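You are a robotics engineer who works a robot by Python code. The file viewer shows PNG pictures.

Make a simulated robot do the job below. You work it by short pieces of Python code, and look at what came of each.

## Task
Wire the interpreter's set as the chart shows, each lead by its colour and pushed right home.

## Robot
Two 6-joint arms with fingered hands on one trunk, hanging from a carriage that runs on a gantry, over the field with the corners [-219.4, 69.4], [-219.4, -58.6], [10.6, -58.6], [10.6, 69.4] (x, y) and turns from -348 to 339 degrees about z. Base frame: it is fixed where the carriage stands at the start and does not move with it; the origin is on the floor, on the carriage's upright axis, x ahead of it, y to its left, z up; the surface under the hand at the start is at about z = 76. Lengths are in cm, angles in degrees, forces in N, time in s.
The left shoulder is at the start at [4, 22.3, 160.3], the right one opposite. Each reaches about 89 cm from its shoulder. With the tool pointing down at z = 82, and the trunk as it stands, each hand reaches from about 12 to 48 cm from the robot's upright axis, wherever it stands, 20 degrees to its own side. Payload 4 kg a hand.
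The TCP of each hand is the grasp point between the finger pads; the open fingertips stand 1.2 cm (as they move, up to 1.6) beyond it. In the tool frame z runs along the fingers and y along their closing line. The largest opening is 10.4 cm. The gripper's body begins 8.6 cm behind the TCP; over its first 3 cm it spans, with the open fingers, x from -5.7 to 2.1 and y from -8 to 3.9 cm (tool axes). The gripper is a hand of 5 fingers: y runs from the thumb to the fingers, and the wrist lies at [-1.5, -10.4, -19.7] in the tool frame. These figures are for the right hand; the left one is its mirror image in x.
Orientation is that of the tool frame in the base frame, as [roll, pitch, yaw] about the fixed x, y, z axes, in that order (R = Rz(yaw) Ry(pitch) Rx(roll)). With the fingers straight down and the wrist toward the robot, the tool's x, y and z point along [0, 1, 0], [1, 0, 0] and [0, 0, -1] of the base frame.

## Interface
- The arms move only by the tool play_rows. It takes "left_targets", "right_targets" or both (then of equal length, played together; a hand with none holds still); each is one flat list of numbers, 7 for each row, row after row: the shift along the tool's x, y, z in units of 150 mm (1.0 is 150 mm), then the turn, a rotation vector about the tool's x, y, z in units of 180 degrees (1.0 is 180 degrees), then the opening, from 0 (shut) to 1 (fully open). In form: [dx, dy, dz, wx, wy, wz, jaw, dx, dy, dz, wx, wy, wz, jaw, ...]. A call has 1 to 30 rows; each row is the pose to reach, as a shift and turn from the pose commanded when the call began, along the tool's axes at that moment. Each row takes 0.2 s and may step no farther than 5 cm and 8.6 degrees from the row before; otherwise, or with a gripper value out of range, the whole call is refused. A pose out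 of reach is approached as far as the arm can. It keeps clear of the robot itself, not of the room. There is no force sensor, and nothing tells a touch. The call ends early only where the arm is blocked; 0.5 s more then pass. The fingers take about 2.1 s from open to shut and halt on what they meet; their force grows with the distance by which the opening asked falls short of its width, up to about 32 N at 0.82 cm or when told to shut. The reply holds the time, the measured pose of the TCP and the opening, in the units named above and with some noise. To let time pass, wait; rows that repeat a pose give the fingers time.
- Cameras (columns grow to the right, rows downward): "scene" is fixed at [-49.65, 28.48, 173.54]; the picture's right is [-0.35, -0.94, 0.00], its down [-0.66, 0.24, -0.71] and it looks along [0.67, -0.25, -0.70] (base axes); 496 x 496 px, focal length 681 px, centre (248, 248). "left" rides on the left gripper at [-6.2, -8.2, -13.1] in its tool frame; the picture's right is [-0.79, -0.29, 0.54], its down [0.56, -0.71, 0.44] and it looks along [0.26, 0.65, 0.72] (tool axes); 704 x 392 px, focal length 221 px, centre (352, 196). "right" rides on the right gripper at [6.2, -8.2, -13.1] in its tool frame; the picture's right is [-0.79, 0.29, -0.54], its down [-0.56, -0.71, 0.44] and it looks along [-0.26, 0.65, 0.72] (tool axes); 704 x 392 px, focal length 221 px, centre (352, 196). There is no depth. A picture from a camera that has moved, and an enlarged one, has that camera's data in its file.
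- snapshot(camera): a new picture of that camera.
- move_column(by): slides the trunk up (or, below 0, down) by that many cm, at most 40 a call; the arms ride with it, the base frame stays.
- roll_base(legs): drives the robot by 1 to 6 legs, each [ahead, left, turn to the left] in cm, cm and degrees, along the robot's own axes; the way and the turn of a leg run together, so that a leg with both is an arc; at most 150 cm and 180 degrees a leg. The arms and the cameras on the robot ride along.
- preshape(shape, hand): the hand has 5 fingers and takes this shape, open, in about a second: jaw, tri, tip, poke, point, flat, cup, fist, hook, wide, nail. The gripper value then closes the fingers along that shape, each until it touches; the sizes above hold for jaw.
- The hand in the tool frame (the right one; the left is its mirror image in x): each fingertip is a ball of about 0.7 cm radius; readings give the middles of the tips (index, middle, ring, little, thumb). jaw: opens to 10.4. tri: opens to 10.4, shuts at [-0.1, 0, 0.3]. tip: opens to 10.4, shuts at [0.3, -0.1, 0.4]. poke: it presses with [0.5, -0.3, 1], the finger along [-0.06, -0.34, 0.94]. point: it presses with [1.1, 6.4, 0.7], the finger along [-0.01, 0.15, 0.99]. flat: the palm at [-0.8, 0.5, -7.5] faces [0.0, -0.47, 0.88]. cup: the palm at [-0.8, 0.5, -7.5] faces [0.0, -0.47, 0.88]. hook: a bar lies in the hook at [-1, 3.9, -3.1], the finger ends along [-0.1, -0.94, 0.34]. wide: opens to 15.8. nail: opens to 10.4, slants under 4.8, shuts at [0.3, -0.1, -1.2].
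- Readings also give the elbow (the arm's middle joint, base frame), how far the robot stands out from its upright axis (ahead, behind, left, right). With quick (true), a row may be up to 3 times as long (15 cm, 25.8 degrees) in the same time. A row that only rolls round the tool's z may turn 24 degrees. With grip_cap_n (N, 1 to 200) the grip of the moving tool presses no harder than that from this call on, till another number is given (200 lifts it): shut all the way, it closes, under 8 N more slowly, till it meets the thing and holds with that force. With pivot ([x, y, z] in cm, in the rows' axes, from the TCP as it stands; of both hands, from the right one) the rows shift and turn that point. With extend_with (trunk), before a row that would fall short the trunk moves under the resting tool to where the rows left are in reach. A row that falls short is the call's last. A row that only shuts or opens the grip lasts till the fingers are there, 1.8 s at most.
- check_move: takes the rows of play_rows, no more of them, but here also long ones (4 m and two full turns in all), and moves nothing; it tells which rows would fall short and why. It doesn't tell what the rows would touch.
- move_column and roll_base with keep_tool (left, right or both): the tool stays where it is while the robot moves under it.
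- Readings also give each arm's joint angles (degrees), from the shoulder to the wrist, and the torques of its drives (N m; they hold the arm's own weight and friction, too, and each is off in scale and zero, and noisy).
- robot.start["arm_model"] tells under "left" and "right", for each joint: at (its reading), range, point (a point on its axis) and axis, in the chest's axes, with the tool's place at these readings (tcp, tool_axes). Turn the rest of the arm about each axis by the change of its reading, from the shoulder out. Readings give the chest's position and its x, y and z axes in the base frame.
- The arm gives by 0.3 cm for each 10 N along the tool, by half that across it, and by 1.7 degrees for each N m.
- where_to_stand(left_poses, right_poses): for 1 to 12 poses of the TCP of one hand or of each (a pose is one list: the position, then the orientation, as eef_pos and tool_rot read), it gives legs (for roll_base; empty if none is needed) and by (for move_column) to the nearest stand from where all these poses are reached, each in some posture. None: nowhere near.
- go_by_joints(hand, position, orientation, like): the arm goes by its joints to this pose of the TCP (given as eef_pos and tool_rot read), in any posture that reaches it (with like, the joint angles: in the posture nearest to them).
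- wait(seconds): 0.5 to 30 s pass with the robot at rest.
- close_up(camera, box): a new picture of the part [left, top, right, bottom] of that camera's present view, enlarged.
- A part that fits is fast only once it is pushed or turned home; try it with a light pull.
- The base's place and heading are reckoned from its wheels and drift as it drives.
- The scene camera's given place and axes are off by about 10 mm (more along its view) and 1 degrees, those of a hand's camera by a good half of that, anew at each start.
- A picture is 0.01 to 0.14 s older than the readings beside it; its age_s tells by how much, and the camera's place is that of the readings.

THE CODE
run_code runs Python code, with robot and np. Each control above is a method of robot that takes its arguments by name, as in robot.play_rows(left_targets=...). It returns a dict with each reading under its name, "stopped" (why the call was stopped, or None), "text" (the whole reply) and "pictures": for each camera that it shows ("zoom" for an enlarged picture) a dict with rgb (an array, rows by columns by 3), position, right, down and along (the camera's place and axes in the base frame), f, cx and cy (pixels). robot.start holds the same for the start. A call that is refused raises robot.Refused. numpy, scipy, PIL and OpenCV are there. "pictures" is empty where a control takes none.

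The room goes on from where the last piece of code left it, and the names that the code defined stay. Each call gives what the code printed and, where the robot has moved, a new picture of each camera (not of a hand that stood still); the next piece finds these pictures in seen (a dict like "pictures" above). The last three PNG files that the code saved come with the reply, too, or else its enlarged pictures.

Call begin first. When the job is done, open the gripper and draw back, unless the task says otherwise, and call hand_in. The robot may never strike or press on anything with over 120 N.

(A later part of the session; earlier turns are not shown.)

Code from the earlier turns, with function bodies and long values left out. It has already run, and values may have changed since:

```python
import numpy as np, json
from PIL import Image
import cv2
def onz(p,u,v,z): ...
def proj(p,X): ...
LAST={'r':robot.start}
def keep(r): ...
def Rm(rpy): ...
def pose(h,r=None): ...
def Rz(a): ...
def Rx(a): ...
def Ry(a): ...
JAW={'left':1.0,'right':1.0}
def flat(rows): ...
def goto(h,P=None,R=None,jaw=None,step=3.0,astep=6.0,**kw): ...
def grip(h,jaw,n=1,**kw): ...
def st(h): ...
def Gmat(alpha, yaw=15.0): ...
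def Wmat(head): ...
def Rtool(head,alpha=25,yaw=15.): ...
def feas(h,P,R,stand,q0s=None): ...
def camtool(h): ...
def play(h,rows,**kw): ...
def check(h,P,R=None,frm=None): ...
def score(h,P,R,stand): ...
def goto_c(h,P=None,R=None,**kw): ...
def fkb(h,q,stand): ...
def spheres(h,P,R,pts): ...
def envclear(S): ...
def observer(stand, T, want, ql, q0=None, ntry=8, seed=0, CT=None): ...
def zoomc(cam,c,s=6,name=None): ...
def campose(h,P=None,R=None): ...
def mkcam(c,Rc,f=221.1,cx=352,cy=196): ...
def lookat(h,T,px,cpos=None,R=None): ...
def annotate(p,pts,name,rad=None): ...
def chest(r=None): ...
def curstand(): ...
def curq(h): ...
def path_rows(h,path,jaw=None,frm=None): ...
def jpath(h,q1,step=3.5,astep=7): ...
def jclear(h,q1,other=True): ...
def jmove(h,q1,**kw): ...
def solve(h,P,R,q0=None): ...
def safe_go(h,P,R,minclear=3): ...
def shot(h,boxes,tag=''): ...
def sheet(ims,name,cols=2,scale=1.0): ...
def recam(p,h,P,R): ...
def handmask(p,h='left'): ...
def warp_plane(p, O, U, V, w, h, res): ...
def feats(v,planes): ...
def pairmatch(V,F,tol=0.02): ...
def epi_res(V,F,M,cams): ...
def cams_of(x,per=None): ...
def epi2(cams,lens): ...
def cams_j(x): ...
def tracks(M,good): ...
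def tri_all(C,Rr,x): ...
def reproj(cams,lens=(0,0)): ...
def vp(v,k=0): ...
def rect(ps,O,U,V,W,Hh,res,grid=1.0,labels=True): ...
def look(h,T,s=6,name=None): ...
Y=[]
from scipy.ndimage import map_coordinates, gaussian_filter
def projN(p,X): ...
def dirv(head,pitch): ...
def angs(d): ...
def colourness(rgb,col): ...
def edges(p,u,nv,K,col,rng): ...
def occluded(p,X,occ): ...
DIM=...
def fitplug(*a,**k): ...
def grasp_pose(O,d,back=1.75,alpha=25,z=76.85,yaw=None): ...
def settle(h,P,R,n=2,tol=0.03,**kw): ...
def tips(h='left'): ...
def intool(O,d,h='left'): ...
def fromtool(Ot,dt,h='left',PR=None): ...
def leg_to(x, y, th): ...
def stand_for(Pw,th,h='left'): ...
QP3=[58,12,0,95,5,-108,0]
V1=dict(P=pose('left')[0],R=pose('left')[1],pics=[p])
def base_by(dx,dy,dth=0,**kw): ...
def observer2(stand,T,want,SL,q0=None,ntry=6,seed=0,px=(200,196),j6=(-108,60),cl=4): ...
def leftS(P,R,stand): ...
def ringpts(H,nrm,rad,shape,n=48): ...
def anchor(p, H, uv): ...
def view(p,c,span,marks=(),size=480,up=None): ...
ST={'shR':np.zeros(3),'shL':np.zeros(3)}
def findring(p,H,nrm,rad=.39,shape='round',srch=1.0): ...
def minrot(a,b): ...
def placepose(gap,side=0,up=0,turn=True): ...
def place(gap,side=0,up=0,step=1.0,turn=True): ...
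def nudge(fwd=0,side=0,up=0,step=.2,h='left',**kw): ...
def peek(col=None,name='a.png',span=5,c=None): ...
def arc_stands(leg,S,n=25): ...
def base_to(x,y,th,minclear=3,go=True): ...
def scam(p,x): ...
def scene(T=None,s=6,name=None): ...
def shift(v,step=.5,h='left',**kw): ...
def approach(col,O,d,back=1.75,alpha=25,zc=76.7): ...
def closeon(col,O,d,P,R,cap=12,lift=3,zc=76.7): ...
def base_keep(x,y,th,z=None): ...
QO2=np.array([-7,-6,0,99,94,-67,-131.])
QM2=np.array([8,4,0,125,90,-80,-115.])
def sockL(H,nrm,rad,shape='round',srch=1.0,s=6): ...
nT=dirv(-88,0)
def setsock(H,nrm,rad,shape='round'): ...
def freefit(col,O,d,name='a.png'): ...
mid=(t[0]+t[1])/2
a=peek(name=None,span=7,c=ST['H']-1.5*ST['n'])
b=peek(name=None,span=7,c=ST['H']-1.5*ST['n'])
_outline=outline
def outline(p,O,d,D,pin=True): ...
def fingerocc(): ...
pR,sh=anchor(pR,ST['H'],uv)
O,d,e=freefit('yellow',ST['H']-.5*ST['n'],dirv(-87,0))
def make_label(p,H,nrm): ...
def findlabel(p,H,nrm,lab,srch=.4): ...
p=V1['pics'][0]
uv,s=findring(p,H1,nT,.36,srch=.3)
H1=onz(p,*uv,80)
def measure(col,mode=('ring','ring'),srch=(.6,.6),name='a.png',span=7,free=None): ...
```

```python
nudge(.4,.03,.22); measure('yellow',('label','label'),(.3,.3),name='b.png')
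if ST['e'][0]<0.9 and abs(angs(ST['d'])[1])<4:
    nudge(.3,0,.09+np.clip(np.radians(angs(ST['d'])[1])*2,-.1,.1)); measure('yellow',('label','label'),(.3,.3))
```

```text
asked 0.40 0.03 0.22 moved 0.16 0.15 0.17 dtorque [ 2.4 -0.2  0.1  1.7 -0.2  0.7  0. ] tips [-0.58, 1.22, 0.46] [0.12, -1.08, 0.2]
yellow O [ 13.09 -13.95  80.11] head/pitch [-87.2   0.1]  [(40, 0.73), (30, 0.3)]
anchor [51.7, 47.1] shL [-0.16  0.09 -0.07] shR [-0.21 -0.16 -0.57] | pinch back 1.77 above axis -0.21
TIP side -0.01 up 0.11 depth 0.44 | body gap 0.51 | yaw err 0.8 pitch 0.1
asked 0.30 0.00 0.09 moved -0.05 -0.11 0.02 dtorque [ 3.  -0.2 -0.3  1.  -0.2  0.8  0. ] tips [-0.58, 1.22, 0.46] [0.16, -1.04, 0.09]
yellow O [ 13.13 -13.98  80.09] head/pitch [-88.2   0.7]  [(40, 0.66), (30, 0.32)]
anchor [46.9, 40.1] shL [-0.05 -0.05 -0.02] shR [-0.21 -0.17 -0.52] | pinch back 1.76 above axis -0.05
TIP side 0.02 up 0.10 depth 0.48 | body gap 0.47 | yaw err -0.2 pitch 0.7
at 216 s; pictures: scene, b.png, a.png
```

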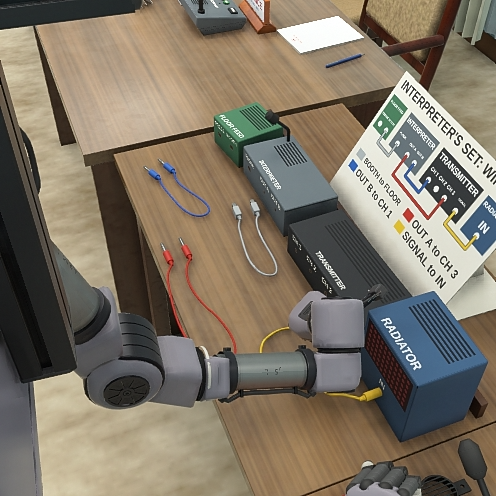

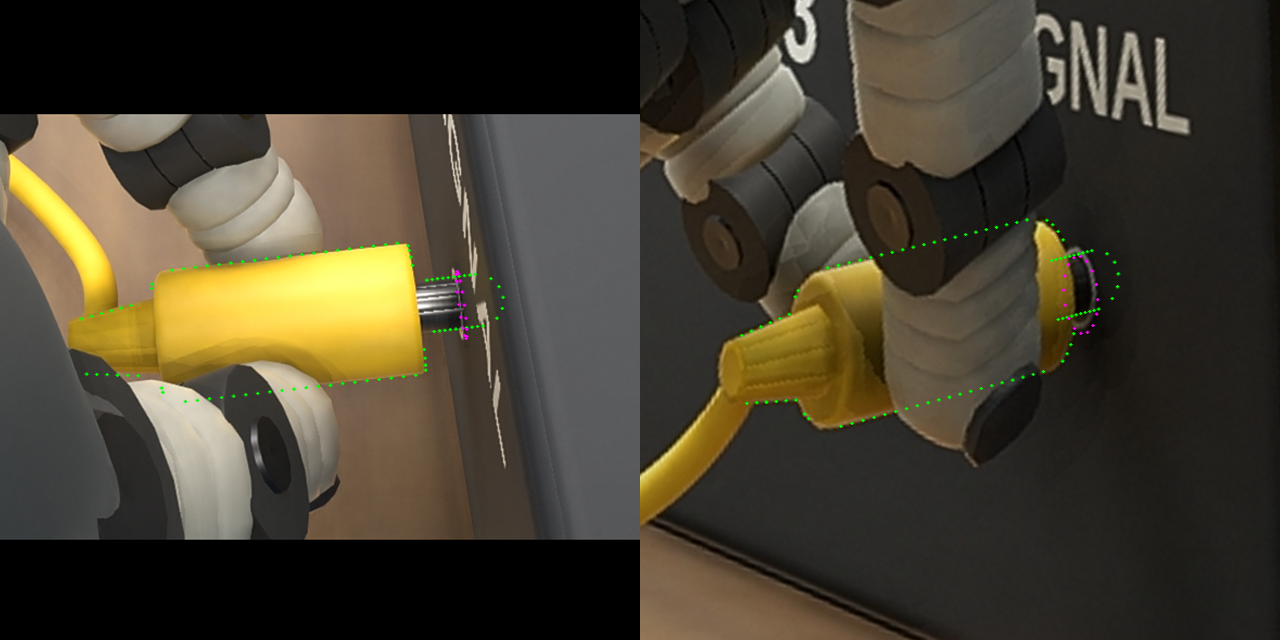

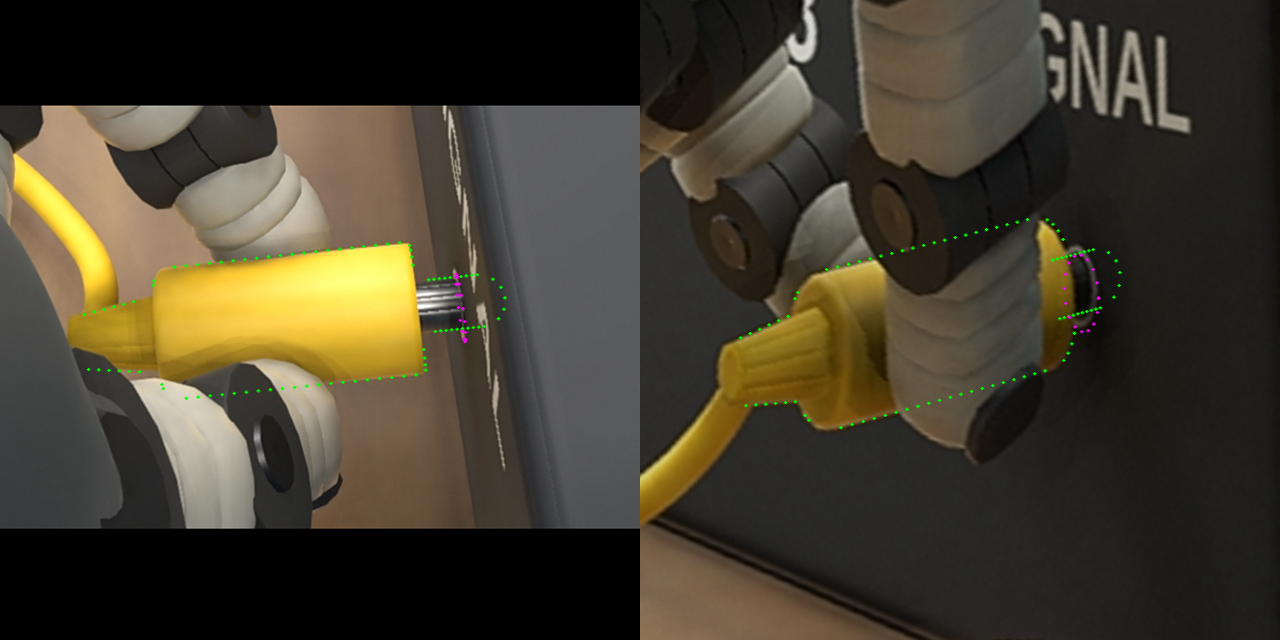

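```python
def pushstep(col,f=.3,ff=.3,name='a.png',mode=('label','label')):
    lever=(ST['H']-ST['O'])@ST['n']+1.7
    yaw=np.radians((angs(ST['d'])[0]-angs(ST['n'])[0]+180)%360-180);pit=np.radians(angs(ST['d'])[1])
    nudge(f,float(np.clip(yaw*lever*.6,-.08,.08)),ff*f+float(np.clip(pit*lever*.8,-.12,.12))); measure(col,mode,(.3,.3),name=name)
grip('left',0,1,grip_cap_n=18)
pushstep('yellow',name='b.png'); pushstep('yellow')
```

```text
asked 0.30 -0.00 0.11 moved 0.07 0.05 -0.08 dtorque [ 1.7 -0.7 -0.   0.2 -0.1  0.4  0. ] tips [-0.62, 1.07, 0.47] [0.16, -1.04, 0.09]
yellow O [ 13.11 -14.02  80.09] head/pitch [-88.6   0.1]  [(40, 0.73), (29, 0.55)]
anchor [49.9, 36.6] shL [-0.08 -0.06 -0.03] shR [-0.14 -0.09 -0.41] | pinch back 1.69 above axis -0.15
TIP side -0.02 up 0.10 depth 0.52 | body gap 0.43 | yaw err -0.6 pitch 0.1
asked 0.30 -0.01 0.09 moved 0.39 -0.04 0.10 dtorque [-0.2 -0.3  0.3 -0.3  0.2 -0.3 -0.1] tips [-0.62, 1.07, 0.47] [0.16, -1.04, 0.09]
yellow O [ 13.13 -14.43  80.1 ] head/pitch [-87.8  -2.7]  [(40, 0.68), (26, 0.54)]
anchor [29.5, 26.4] shL [-0.04 -0.04 -0.02] shR [-0.14 -0.09 -0.41] | pinch back 1.72 above axis -0.14
TIP side 0.01 up 0.06 depth 0.93 | body gap 0.02 | yaw err 0.2 pitch -2.7
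at 219 s; pictures: scene, left, b.png, a.png
```

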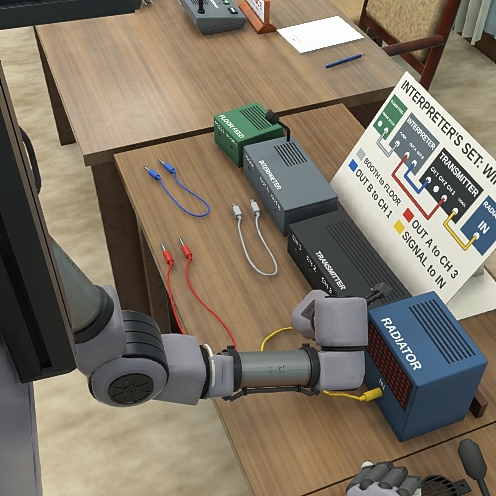

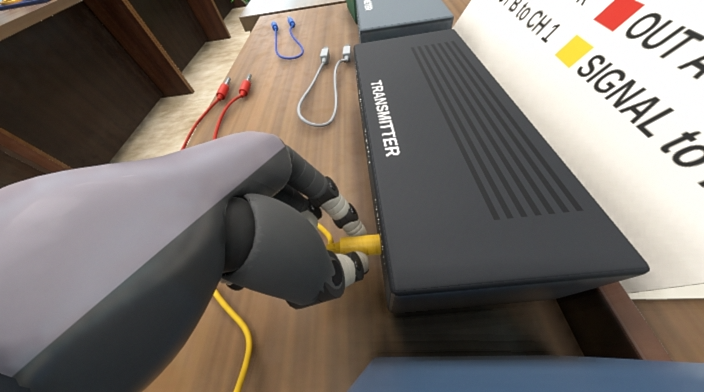

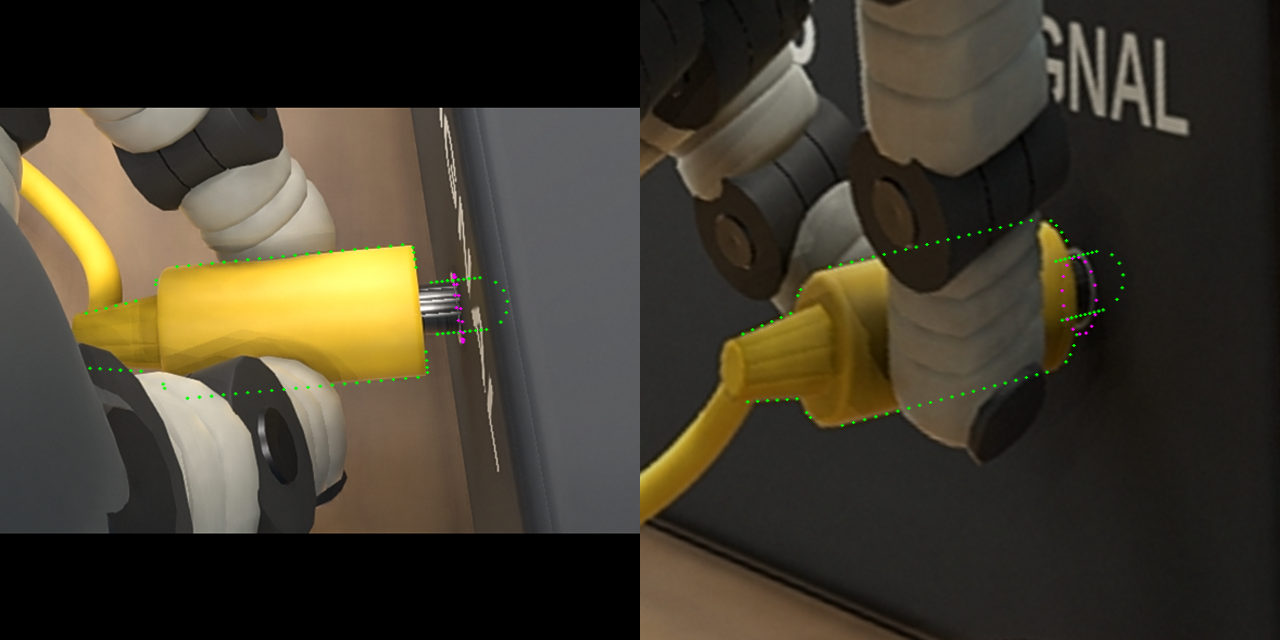

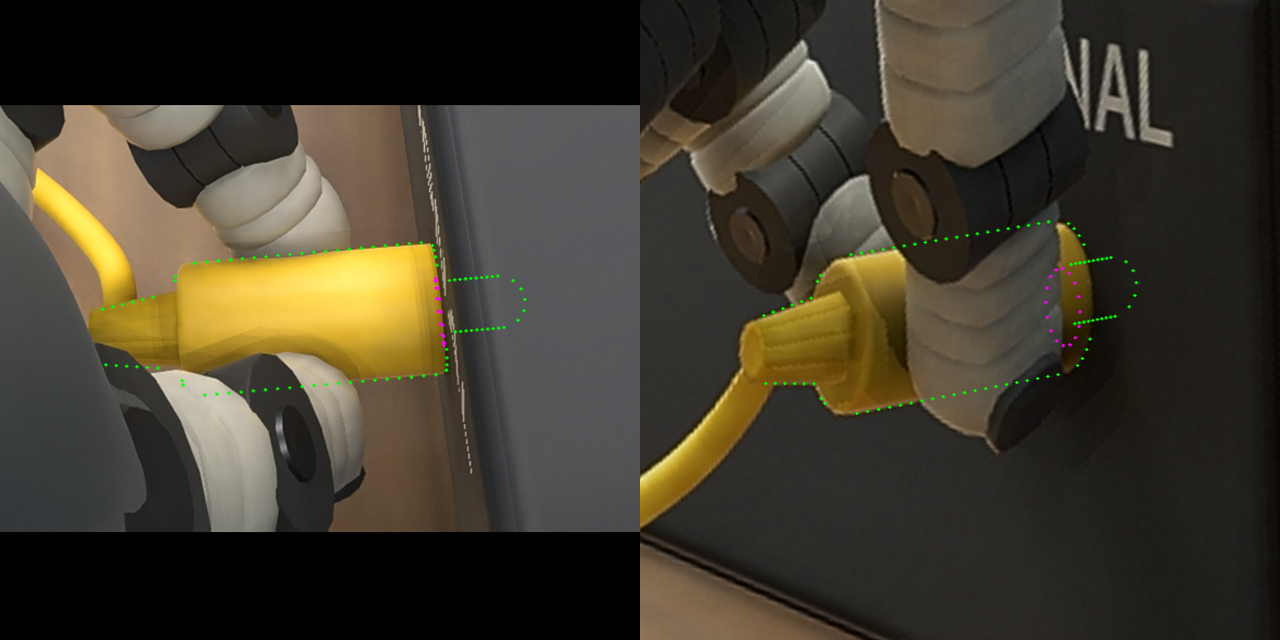

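```python
nudge(.25,0,0); a=peek(name=None); nudge(-1.0,0,-.36,step=.25); nudge(-.3); b=peek(name=None); nudge(.25)
grip('left',.28,2); c=peek(name=None); sheet(a+b+c,'a.png',cols=2,scale=.75)
P,R=pose('left'); goto_c('left',P+[0,.8,3],R,step=1); goto_c('left',P+[3,6,11],R,step=2)
a=look('right',[7,-9,80],3,'b.png')
```

```text
asked 0.25 0.00 0.00 moved 0.13 -0.04 -0.05 dtorque [ 2.5  0.1  0.1  1.1 -0.3  0.7  0.1] tips [-0.54, 1.19, 0.45] [-0.07, -1.0, 0.22]
asked -1.00 0.00 -0.36 moved -0.15 0.09 -0.14 dtorque [-7.7 -0.5 -0.1 -2.6  0.8 -2.2 -0.2] tips [-0.55, 1.19, 0.45] [-0.05, -0.99, 0.23]
asked -0.30 0.00 0.00 moved 0.05 -0.10 0.10 dtorque [-1.4 -0.6  0.5 -0.3  0.1 -0.8 -0.1] tips [-0.55, 1.19, 0.45] [0.01, -1.04, 0.16]
asked 0.25 0.00 0.00 moved 0.02 -0.00 -0.02 dtorque [ 0.6  1.6 -0.5  0.1  0.1  0.3  0. ] tips [-0.55, 1.19, 0.45] [0.01, -1.04, 0.16]
at 227 s; pictures: scene, left, a.png, b.png
```

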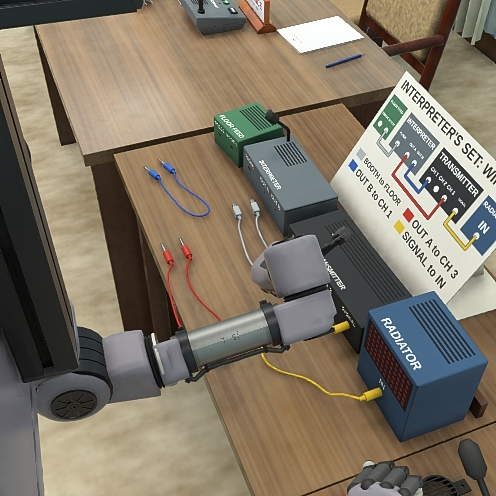

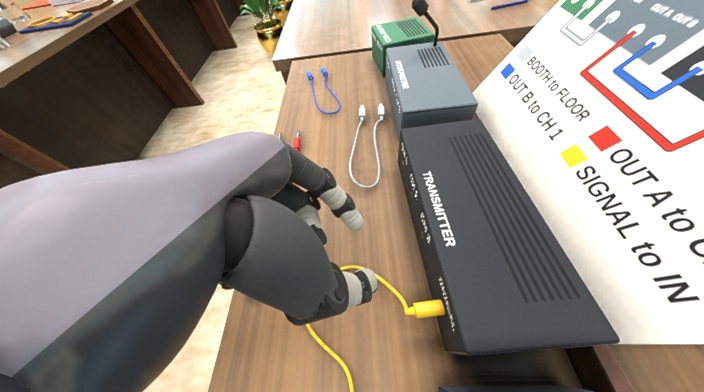

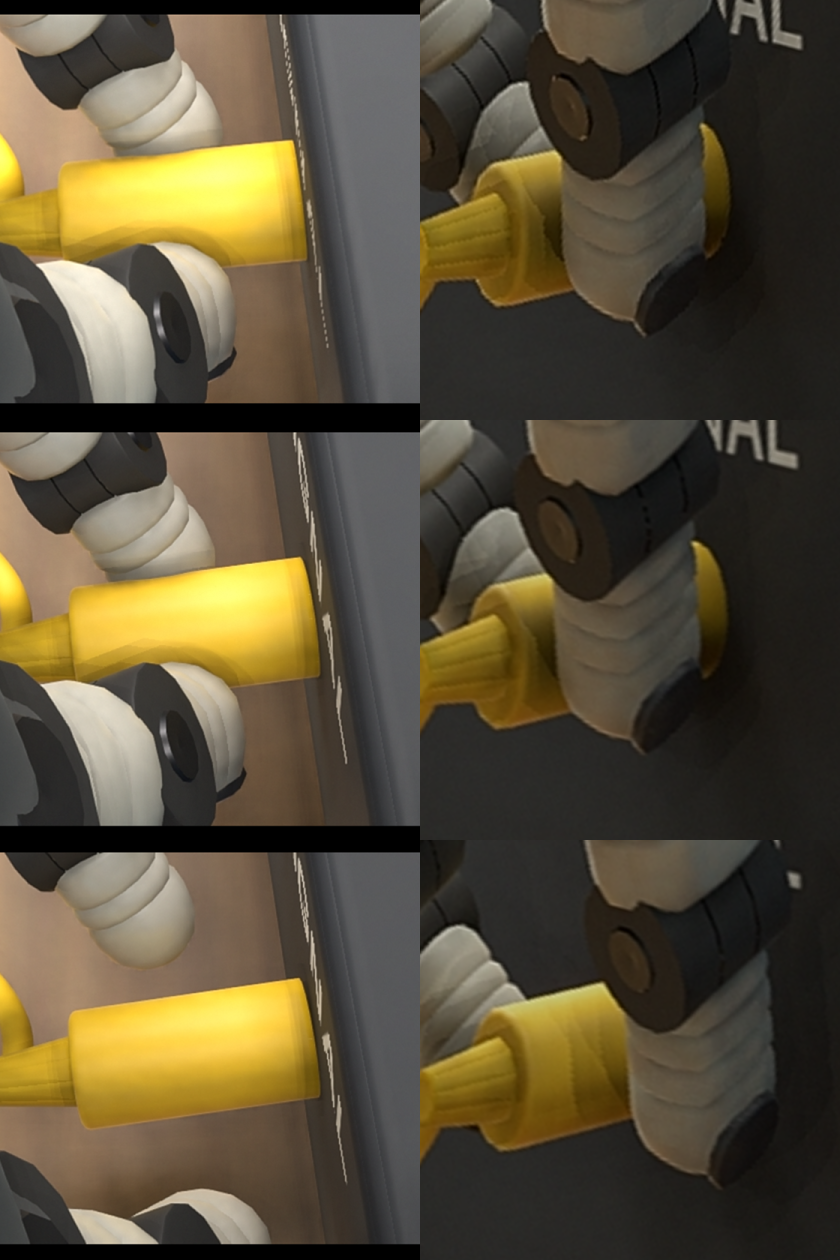

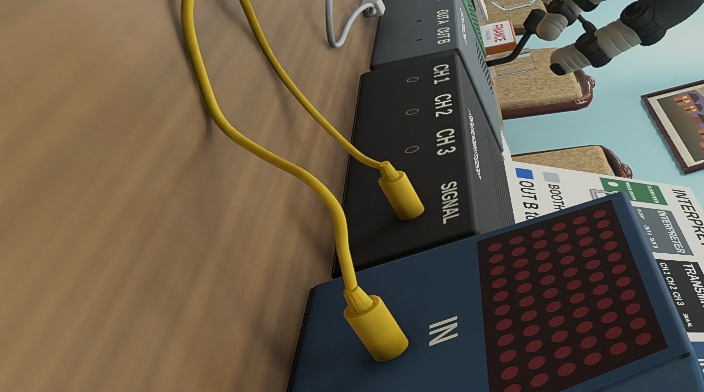

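```python
print(jclear('right',QM2)); jmove('right',QM2); print(jclear('right',QP3)); jmove('right',QP3)
r=keep(robot.preshape(shape='point',hand='left')); JAW['left']=1.0; st('left'); print(r['left_fingertips'])
TIPP=np.array(r['left_fingertips'][0])
Rp=Rx(-12)@Rm([180,0,0]); print(Rp[:,2])
for Sd in [(9,30,-80,138),(9,35,-90,138),(9,25,-70,138),(9,20,-60,138)]:
    for T in ([50.8,-13.5,77.5],[50.8,-2,77.5]):
        q,e,SL=leftS(np.array(T)-Rp@TIPP,Rp,Sd); print(np.round(Sd),q.round(0),round(e,2),round(envclear(SL[[0,1,4]+list(range(6,16))]),1))
```

```text
(np.float64(4.2), np.float64(18.5))
(np.float64(10.6), np.float64(23.4))
left [15.77, -6.38, 91.19] [-173.4, 26.2, 109.0] gap 0.0 q [2.5, -1.8, 0.0, 95.5, -39.9, -88.1, 118.9] tips [-1.18, 6.66, -0.22] [-2.0, 3.3, -2.7]
[[-1.18, 6.66, -0.22], [1.04, -0.84, -5.33], [2.6, -1.08, -5.74], [4.18, -1.11, -6.18], [-2.0, 3.3, -2.7]]
[ 0.   -0.21 -0.98]
[  9  30 -80 138] [ -9.  25.   0.  66. -99.  20. 115.] 0.0 6.8
[  9  30 -80 138] [-27.  28.   0.  77. -73.  14.  94.] 0.0 6.9
[  9  35 -90 138] [-13.  23.   0.  83.  29. -22.  -7.] 0.0 6.8
[  9  35 -90 138] [-32.  26.   0.  93.  21. -11.   6.] 0.0 6.9
[  9  25 -70 138] [  -6.   20.    0.   67. -104.   27.  110.] 0.0 6.8
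[  9  25 -70 138] [-24.  26.   0.  77. -83.  22.  96.] 0.0 6.9
[  9  20 -60 138] [  -4.   16.    0.   67. -108.   34.  104.] 0.0 6.8
[  9  20 -60 138] [-20.  24.   0.  76. -89.  30.  93.] 0.0 6.9
at 236 s; pictures: scene, right, left
```

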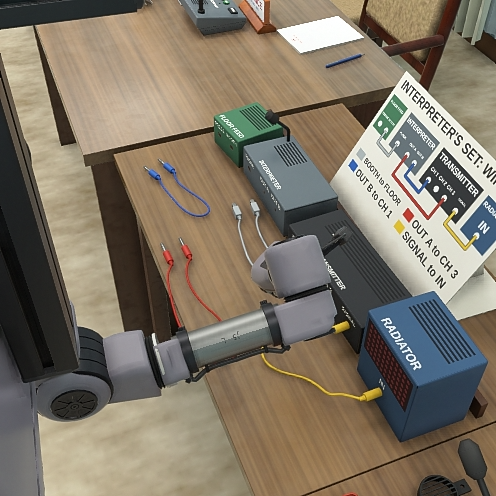

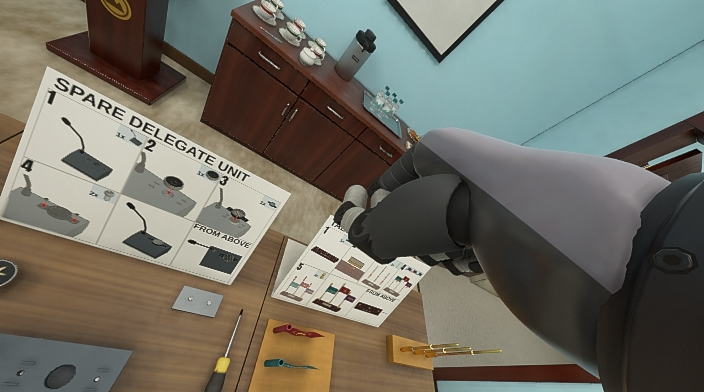

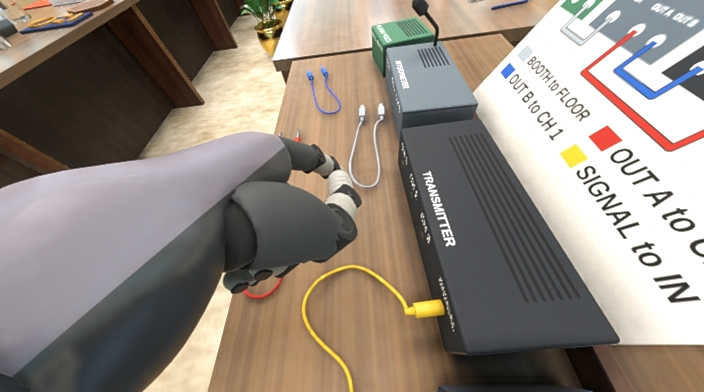

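```python
r=base_to(9,35,-88)
Rp=Rz(25)@Rx(-6)@Rm([180,0,0])
r=keep(robot.move_column(by=-3,keep_tool='left'))
r=safe_go('left',np.array([50.8,-9,86])-Rp@TIPP,Rp); st('left')
S=curstand(); q,e,SL=leftS(np.array([50.8,-13.5,77.5])-Rp@TIPP,Rp,S); print(q.round(0),e)
QO3=observer2(S,[58,-12,79],np.array([25,6,88]),SL,q0=QO2,ntry=3,cl=4.5)
keep(robot.wait(seconds=.5))
pl=[look('left',[51,-10,77],3)]
Image.fromarray(rect(pl,[44,-4,77.55],[1,0,0],[0,-1,0],14,12,0.02)).save('a.png')
```

```text
clear {'left': np.float64(6.6), 'right': np.float64(18.7)} max x 9.0 tcp path [[16.0, -6.0], [24.0, -7.0], [32.0, -8.0], [40.0, -9.0], [48.0, -9.0]]
stand [  8.6  34.8 -88.1 138.2]
left [49.05, -2.41, 85.09] [173.6, 0.1, 25.3] gap 0.0 q [-20.9, 17.3, 0.0, 112.2, -8.8, -53.7, 38.1] tips [-1.05, 6.33, 0.0] [-1.85, 3.06, -2.61]
[-10.  11.   0.  89. -13. -41.  36.] 2.6116706182406006e-12
obs q [ -13.   -7.    0.   97.  101.  -63. -121.] cam [ 3.  7. 86.] px 188 203 env 4.5 arm 22.5 cost 17.0
at 243 s; pictures: scene, right, left, a.png
```

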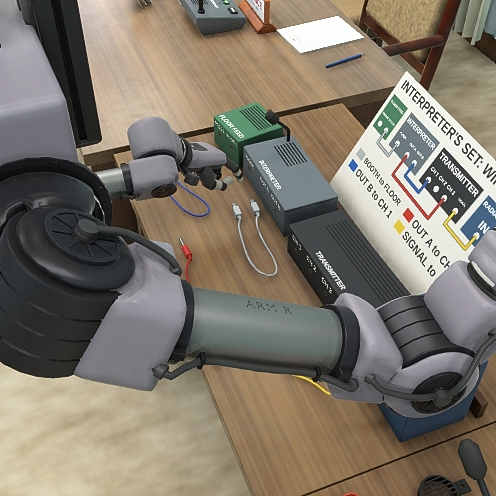

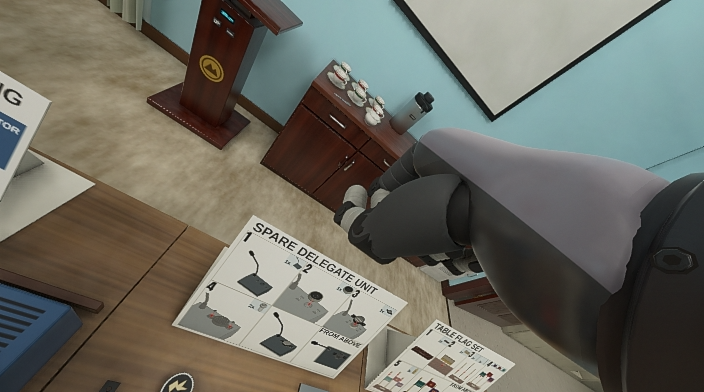

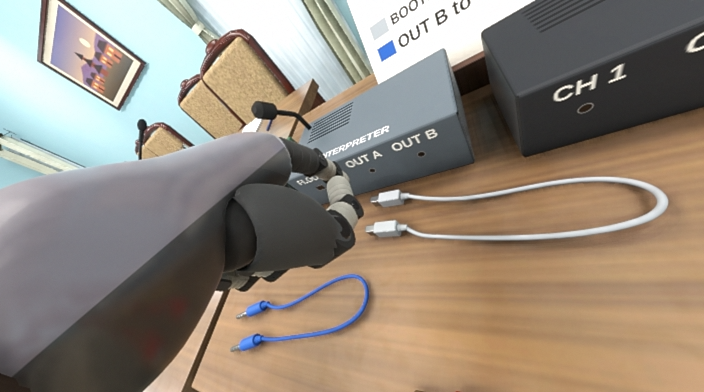

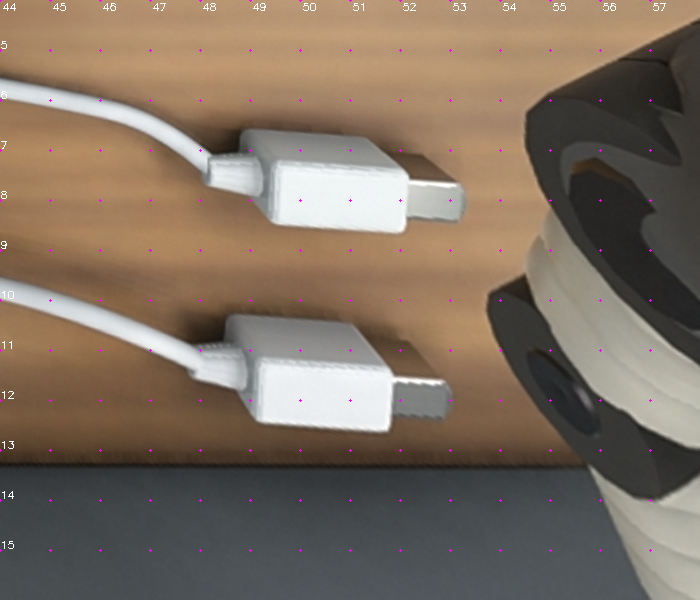

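```python
def itip(): return tips()[0]
def finger_to(T,step=1.0):
    return shift(np.array(T)-itip(),step)
finger_to([50.75,-9.95,80],1.5); finger_to([50.75,-9.95,77.5],.6); print(itip())
ims=[scene([51,-9,77.5],6)['rgb']]
for k in range(2):
    shift([0,1.1,0],.22); ims.append(scene([51,-9,77.5],6)['rgb'])
sheet(ims,'a.png',cols=3)
```

```text
shift asked [-0.05 -1.38 -5.79] moved [-0.05 -1.32 -5.79]
shift asked [-0.   -0.06 -2.5 ] moved [-0.03 -0.03 -2.54]
[50.72 -9.92 77.46]
shift asked [0.  1.1 0. ] moved [-0.07  1.02  0.03]
shift asked [0.  1.1 0. ] moved [0.07 0.94 0.04]
at 249 s; pictures: scene, left, a.png
```

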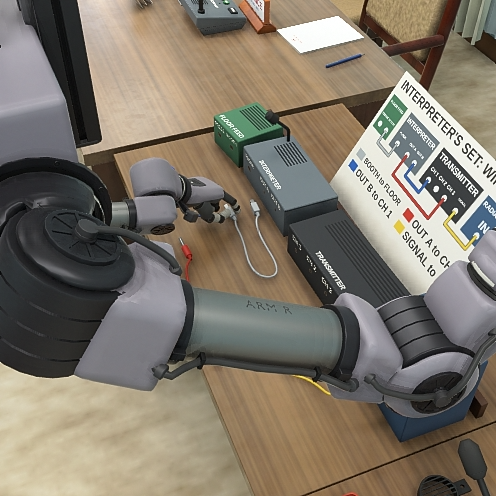

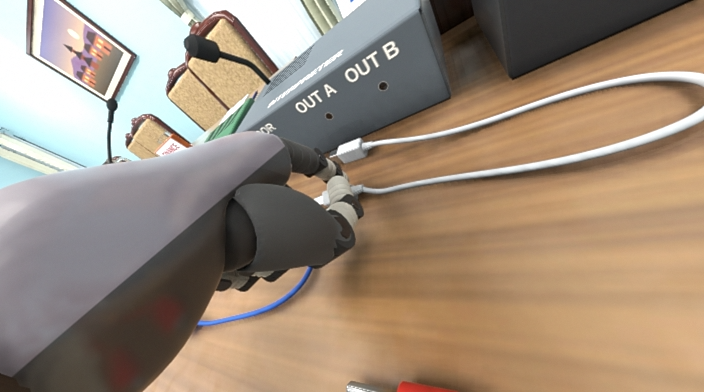

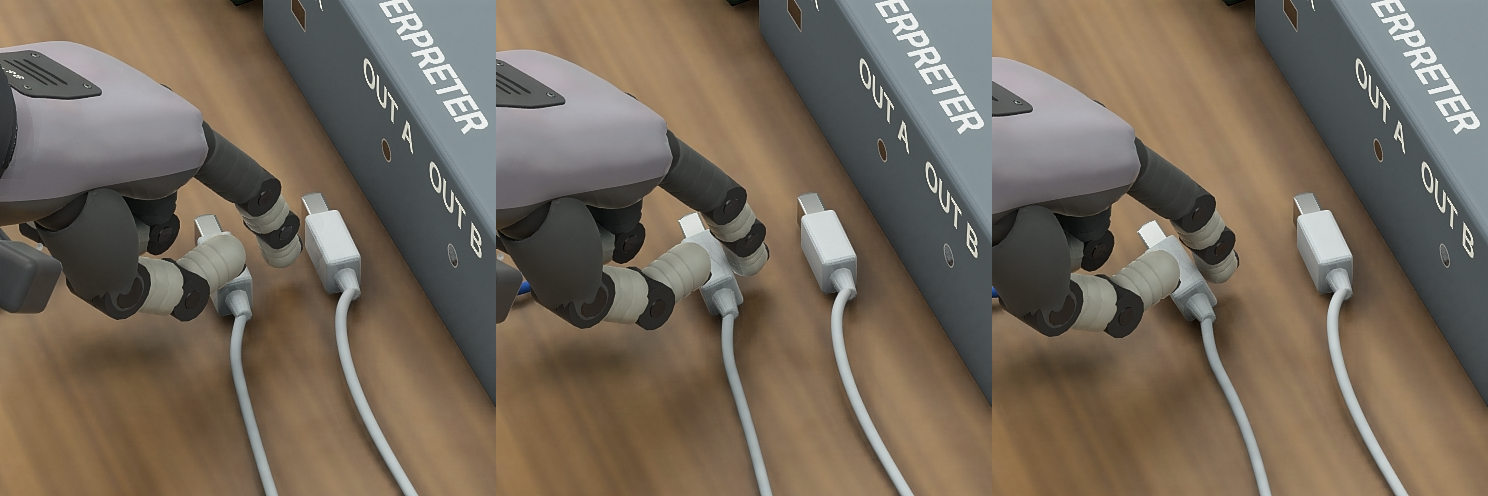

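```python
ims=[]
shift([0,.8,0],.2); ims.append(scene([51,-8,77.5],6)['rgb'])
shift([0,-.3,3.5],.7); keep(robot.wait(seconds=1)); ims.append(scene([51,-8,77.5],6)['rgb'])
sheet(ims,'a.png',cols=2); look('left',[50,-9,77],4,'b.png')
```

```text
shift asked [0.  0.8 0. ] moved [-0.05  0.87 -0.01]
shift asked [ 0.  -0.3  3.5] moved [ 0.04 -0.32  3.44]
at 253 s; pictures: scene, left, a.png, b.png
```

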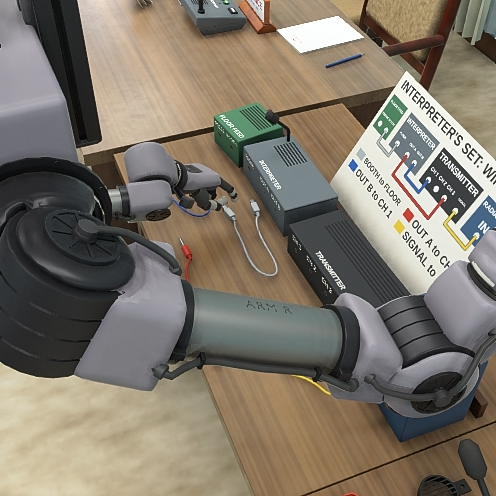

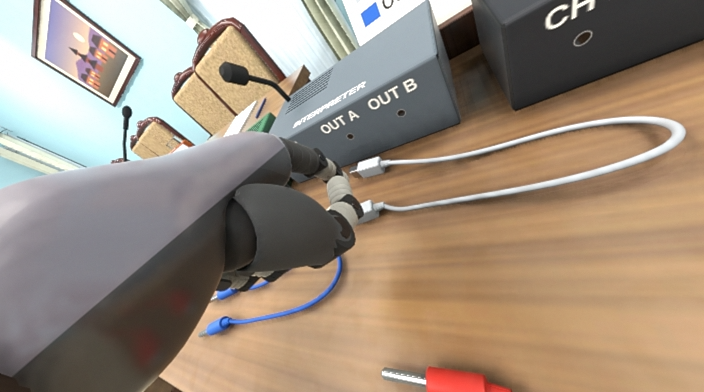

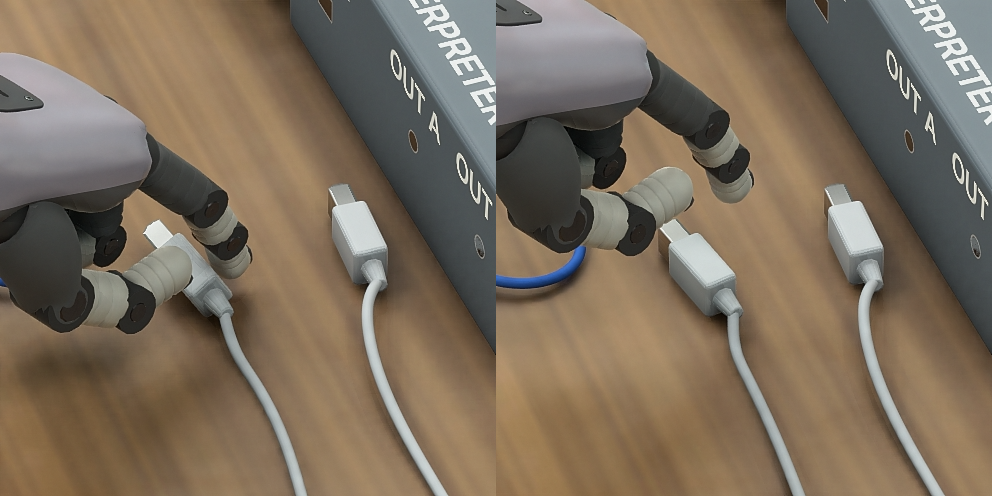

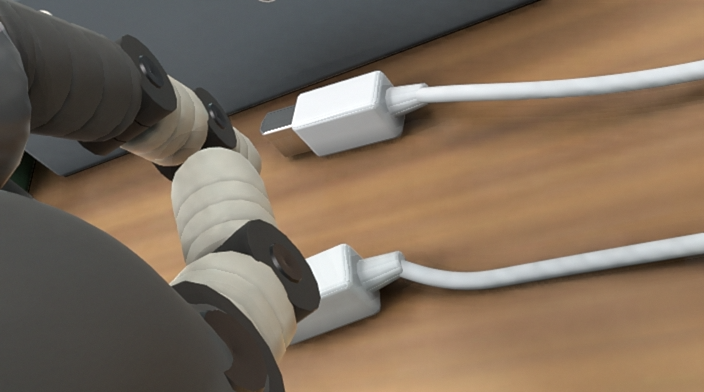

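```python
finger_to([53.5,-10,83],1.5); keep(robot.wait(seconds=.5))
pl=[look('left',[50.5,-8.5,77],3.5)]
Image.fromarray(rect(pl,[46,-3,77.55],[1,0,0],[0,-1,0],10,12,0.0143)).save('a.png')
```

```text
shift asked [ 2.77 -2.58  2.01] moved [ 2.71 -2.54  2.16]
at 254 s; pictures: scene, left, a.png
```

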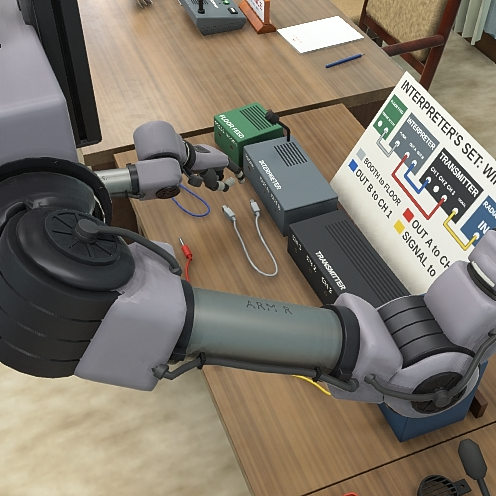

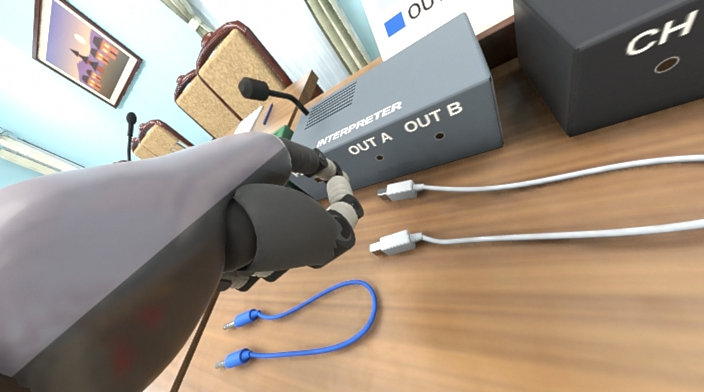

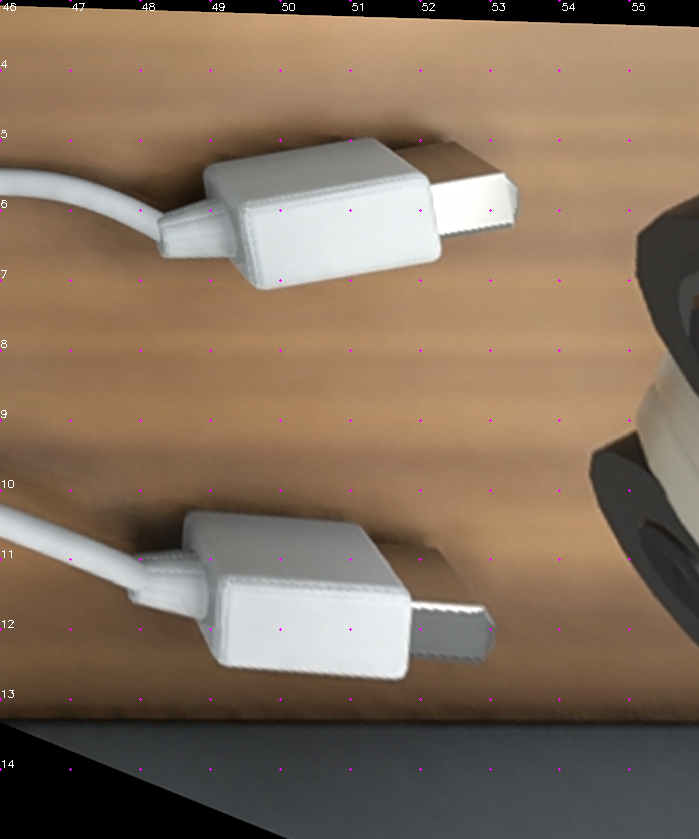

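```python
def follow(pts,h='left'):
    # fingertip offsets from the present place, played as one call
    P,R=pose(h);return play(h,[list(R.T@np.array(v)/15)+[0,0,0,JAW[h]] for v in pts])
def tipover(C,head,h0=1.3,start=.3,rb=.66):
    d=dirv(head,0);s=np.array([-d[1],d[0],0]);piv=np.array([C[0],C[1],76.0])+.625*s-.12*d;Z=np.array([0,0,1.]);rr=1.25+rb
    c=lambda t:piv+s*(-rr*np.cos(t)+h0*np.sin(t))+Z*(rr*np.sin(t)+h0*np.cos(t))
    c0=c(0)-start*s
    finger_to(c0+[0,0,2.5],1.2); finger_to(c0,.6); print('start',itip(),c0)
    ims=[scene(piv+Z,6)['rgb']]
    ts=np.radians(np.arange(0,50,5.)); follow([c(t)-c0 for t in ts]); ims.append(scene(piv+Z,6)['rgb'])
    t2=np.radians(np.arange(50,86,5.)); follow([c(t)-c(ts[-1]) for t in t2]); ims.append(scene(piv+Z,6)['rgb'])
    shift([0,0,3.5],.7); keep(robot.wait(seconds=1)); ims.append(scene(piv+Z,6)['rgb']); sheet(ims,'a.png',cols=2)
tipover([50.9,-6.3],10)
```

```text
shift asked [-2.35  2.05 -3.34] moved [-2.3   2.   -3.47]
shift asked [-0.05  0.05 -2.37] moved [-0.04  0.06 -2.45]
start [51.07 -7.88 77.22] [51.06 -7.88 77.3 ]
shift asked [0.  0.  3.5] moved [ 0.03 -0.02  3.63]
at 263 s; pictures: scene, left, a.png
```

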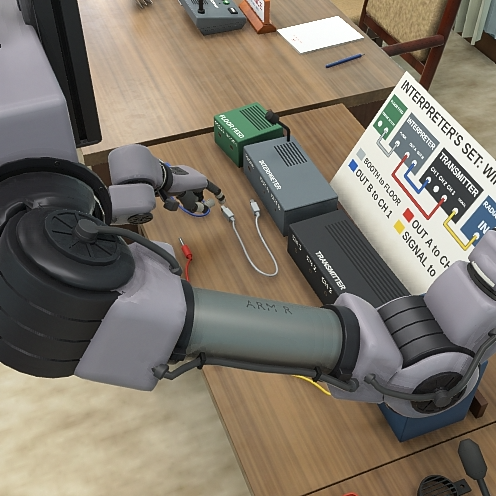

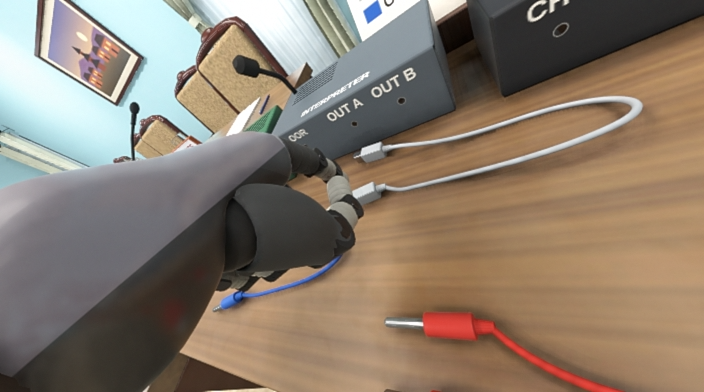

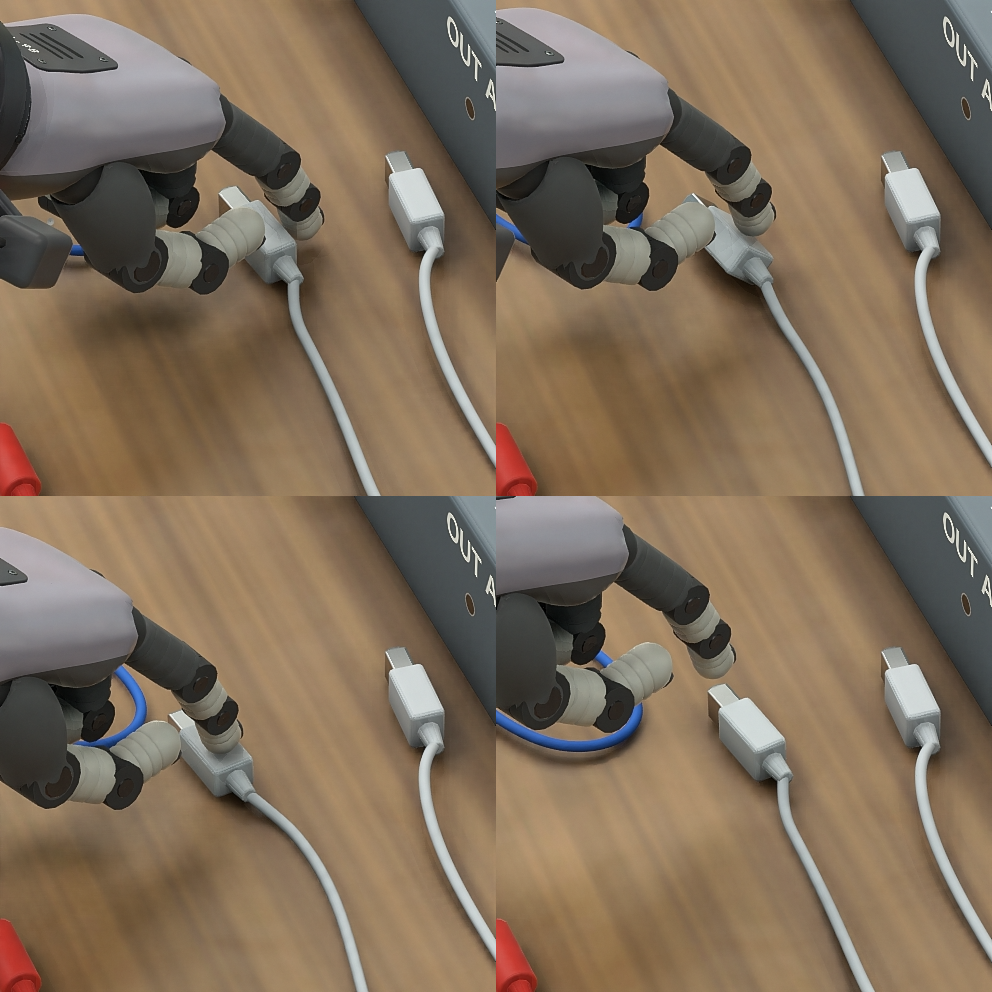

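```python
finger_to([53.5,-9,83],1.5); keep(robot.wait(seconds=.5))
pl=[look('left',[50.5,-7.5,77],3.5)]
Image.fromarray(rect(pl,[46,-2,77.55],[1,0,0],[0,-1,0],10,12,0.0143)).save('a.png')
z=scene([43,-8,77],3,'b.png')
```

```text
shift asked [ 2.99 -4.5   1.49] moved [ 2.99 -4.64  1.51]
at 265 s; pictures: scene, left, a.png, b.png
```

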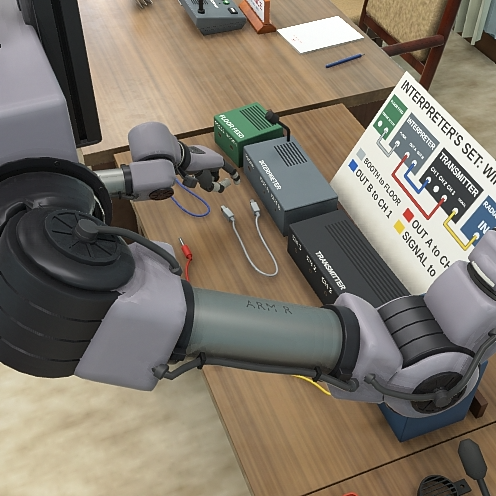

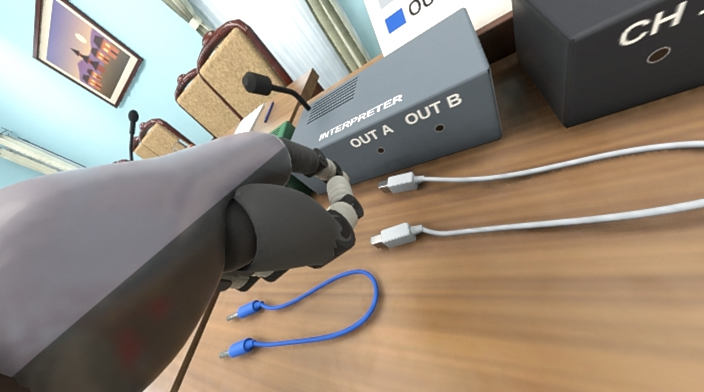

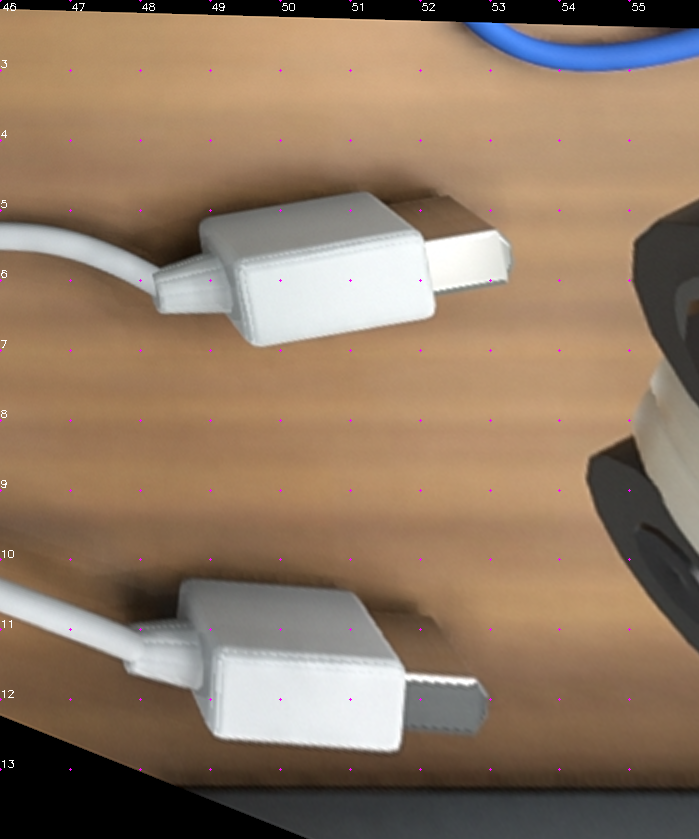

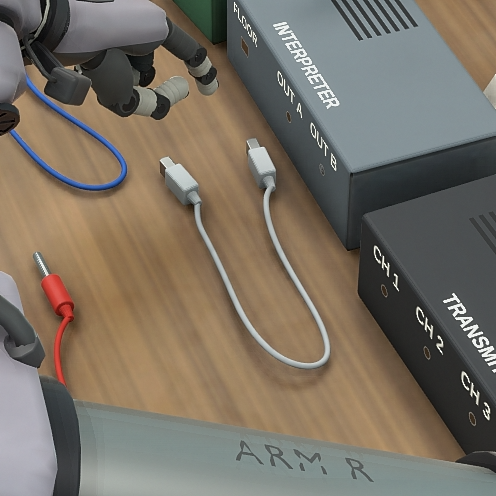

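```python
def tipover(C,head,h0=1.3,start=.3,rb=.66,back=.12,end=90,hold=2):
    d=dirv(head,0);s=np.array([-d[1],d[0],0]);piv=np.array([C[0],C[1],76.0])+.625*s-back*d;Z=np.array([0,0,1.]);rr=1.25+rb
    c=lambda t:piv+s*(-rr*np.cos(t)+h0*np.sin(t))+Z*(rr*np.sin(t)+h0*np.cos(t))
    c0=c(0)-start*s
    finger_to(c0+[0,0,2.5],1.2); finger_to(c0,.6); print('start',itip(),c0)
    ts=np.radians(np.arange(0,50,5.)); follow([c(t)-c0 for t in ts]); ims=[scene(piv+Z,6)['rgb']]
    t2=np.radians(np.arange(50,end+1,5.)); follow([c(t)-c(ts[-1]) for t in t2]); keep(robot.wait(seconds=hold)); ims.append(scene(piv+Z,6)['rgb']); wide=scene([43,-8,77],3)['rgb']
    shift([0,0,.6],.06); ims.append(scene(piv+Z,6)['rgb'])
    shift([0,0,3],.5); keep(robot.wait(seconds=1)); ims.append(scene(piv+Z,6)['rgb']); sheet(ims+[wide,scene([43,-8,77],3)['rgb']],'a.png',cols=3)
tipover([50.8,-6.1],190,back=-.12)
```

```text
shift asked [-3.05  4.53 -3.21] moved [-3.04  4.41 -3.24]
shift asked [-0.01  0.11 -2.48] moved [-0.1   0.22 -2.37]
start [50.32 -4.45 77.4 ] [50.41 -4.56 77.3 ]
shift asked [0.  0.  0.6] moved [0.02 0.04 0.42]
shift asked [0 0 3] moved [0.02 0.13 3.06]
at 279 s; pictures: scene, left, a.png
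```

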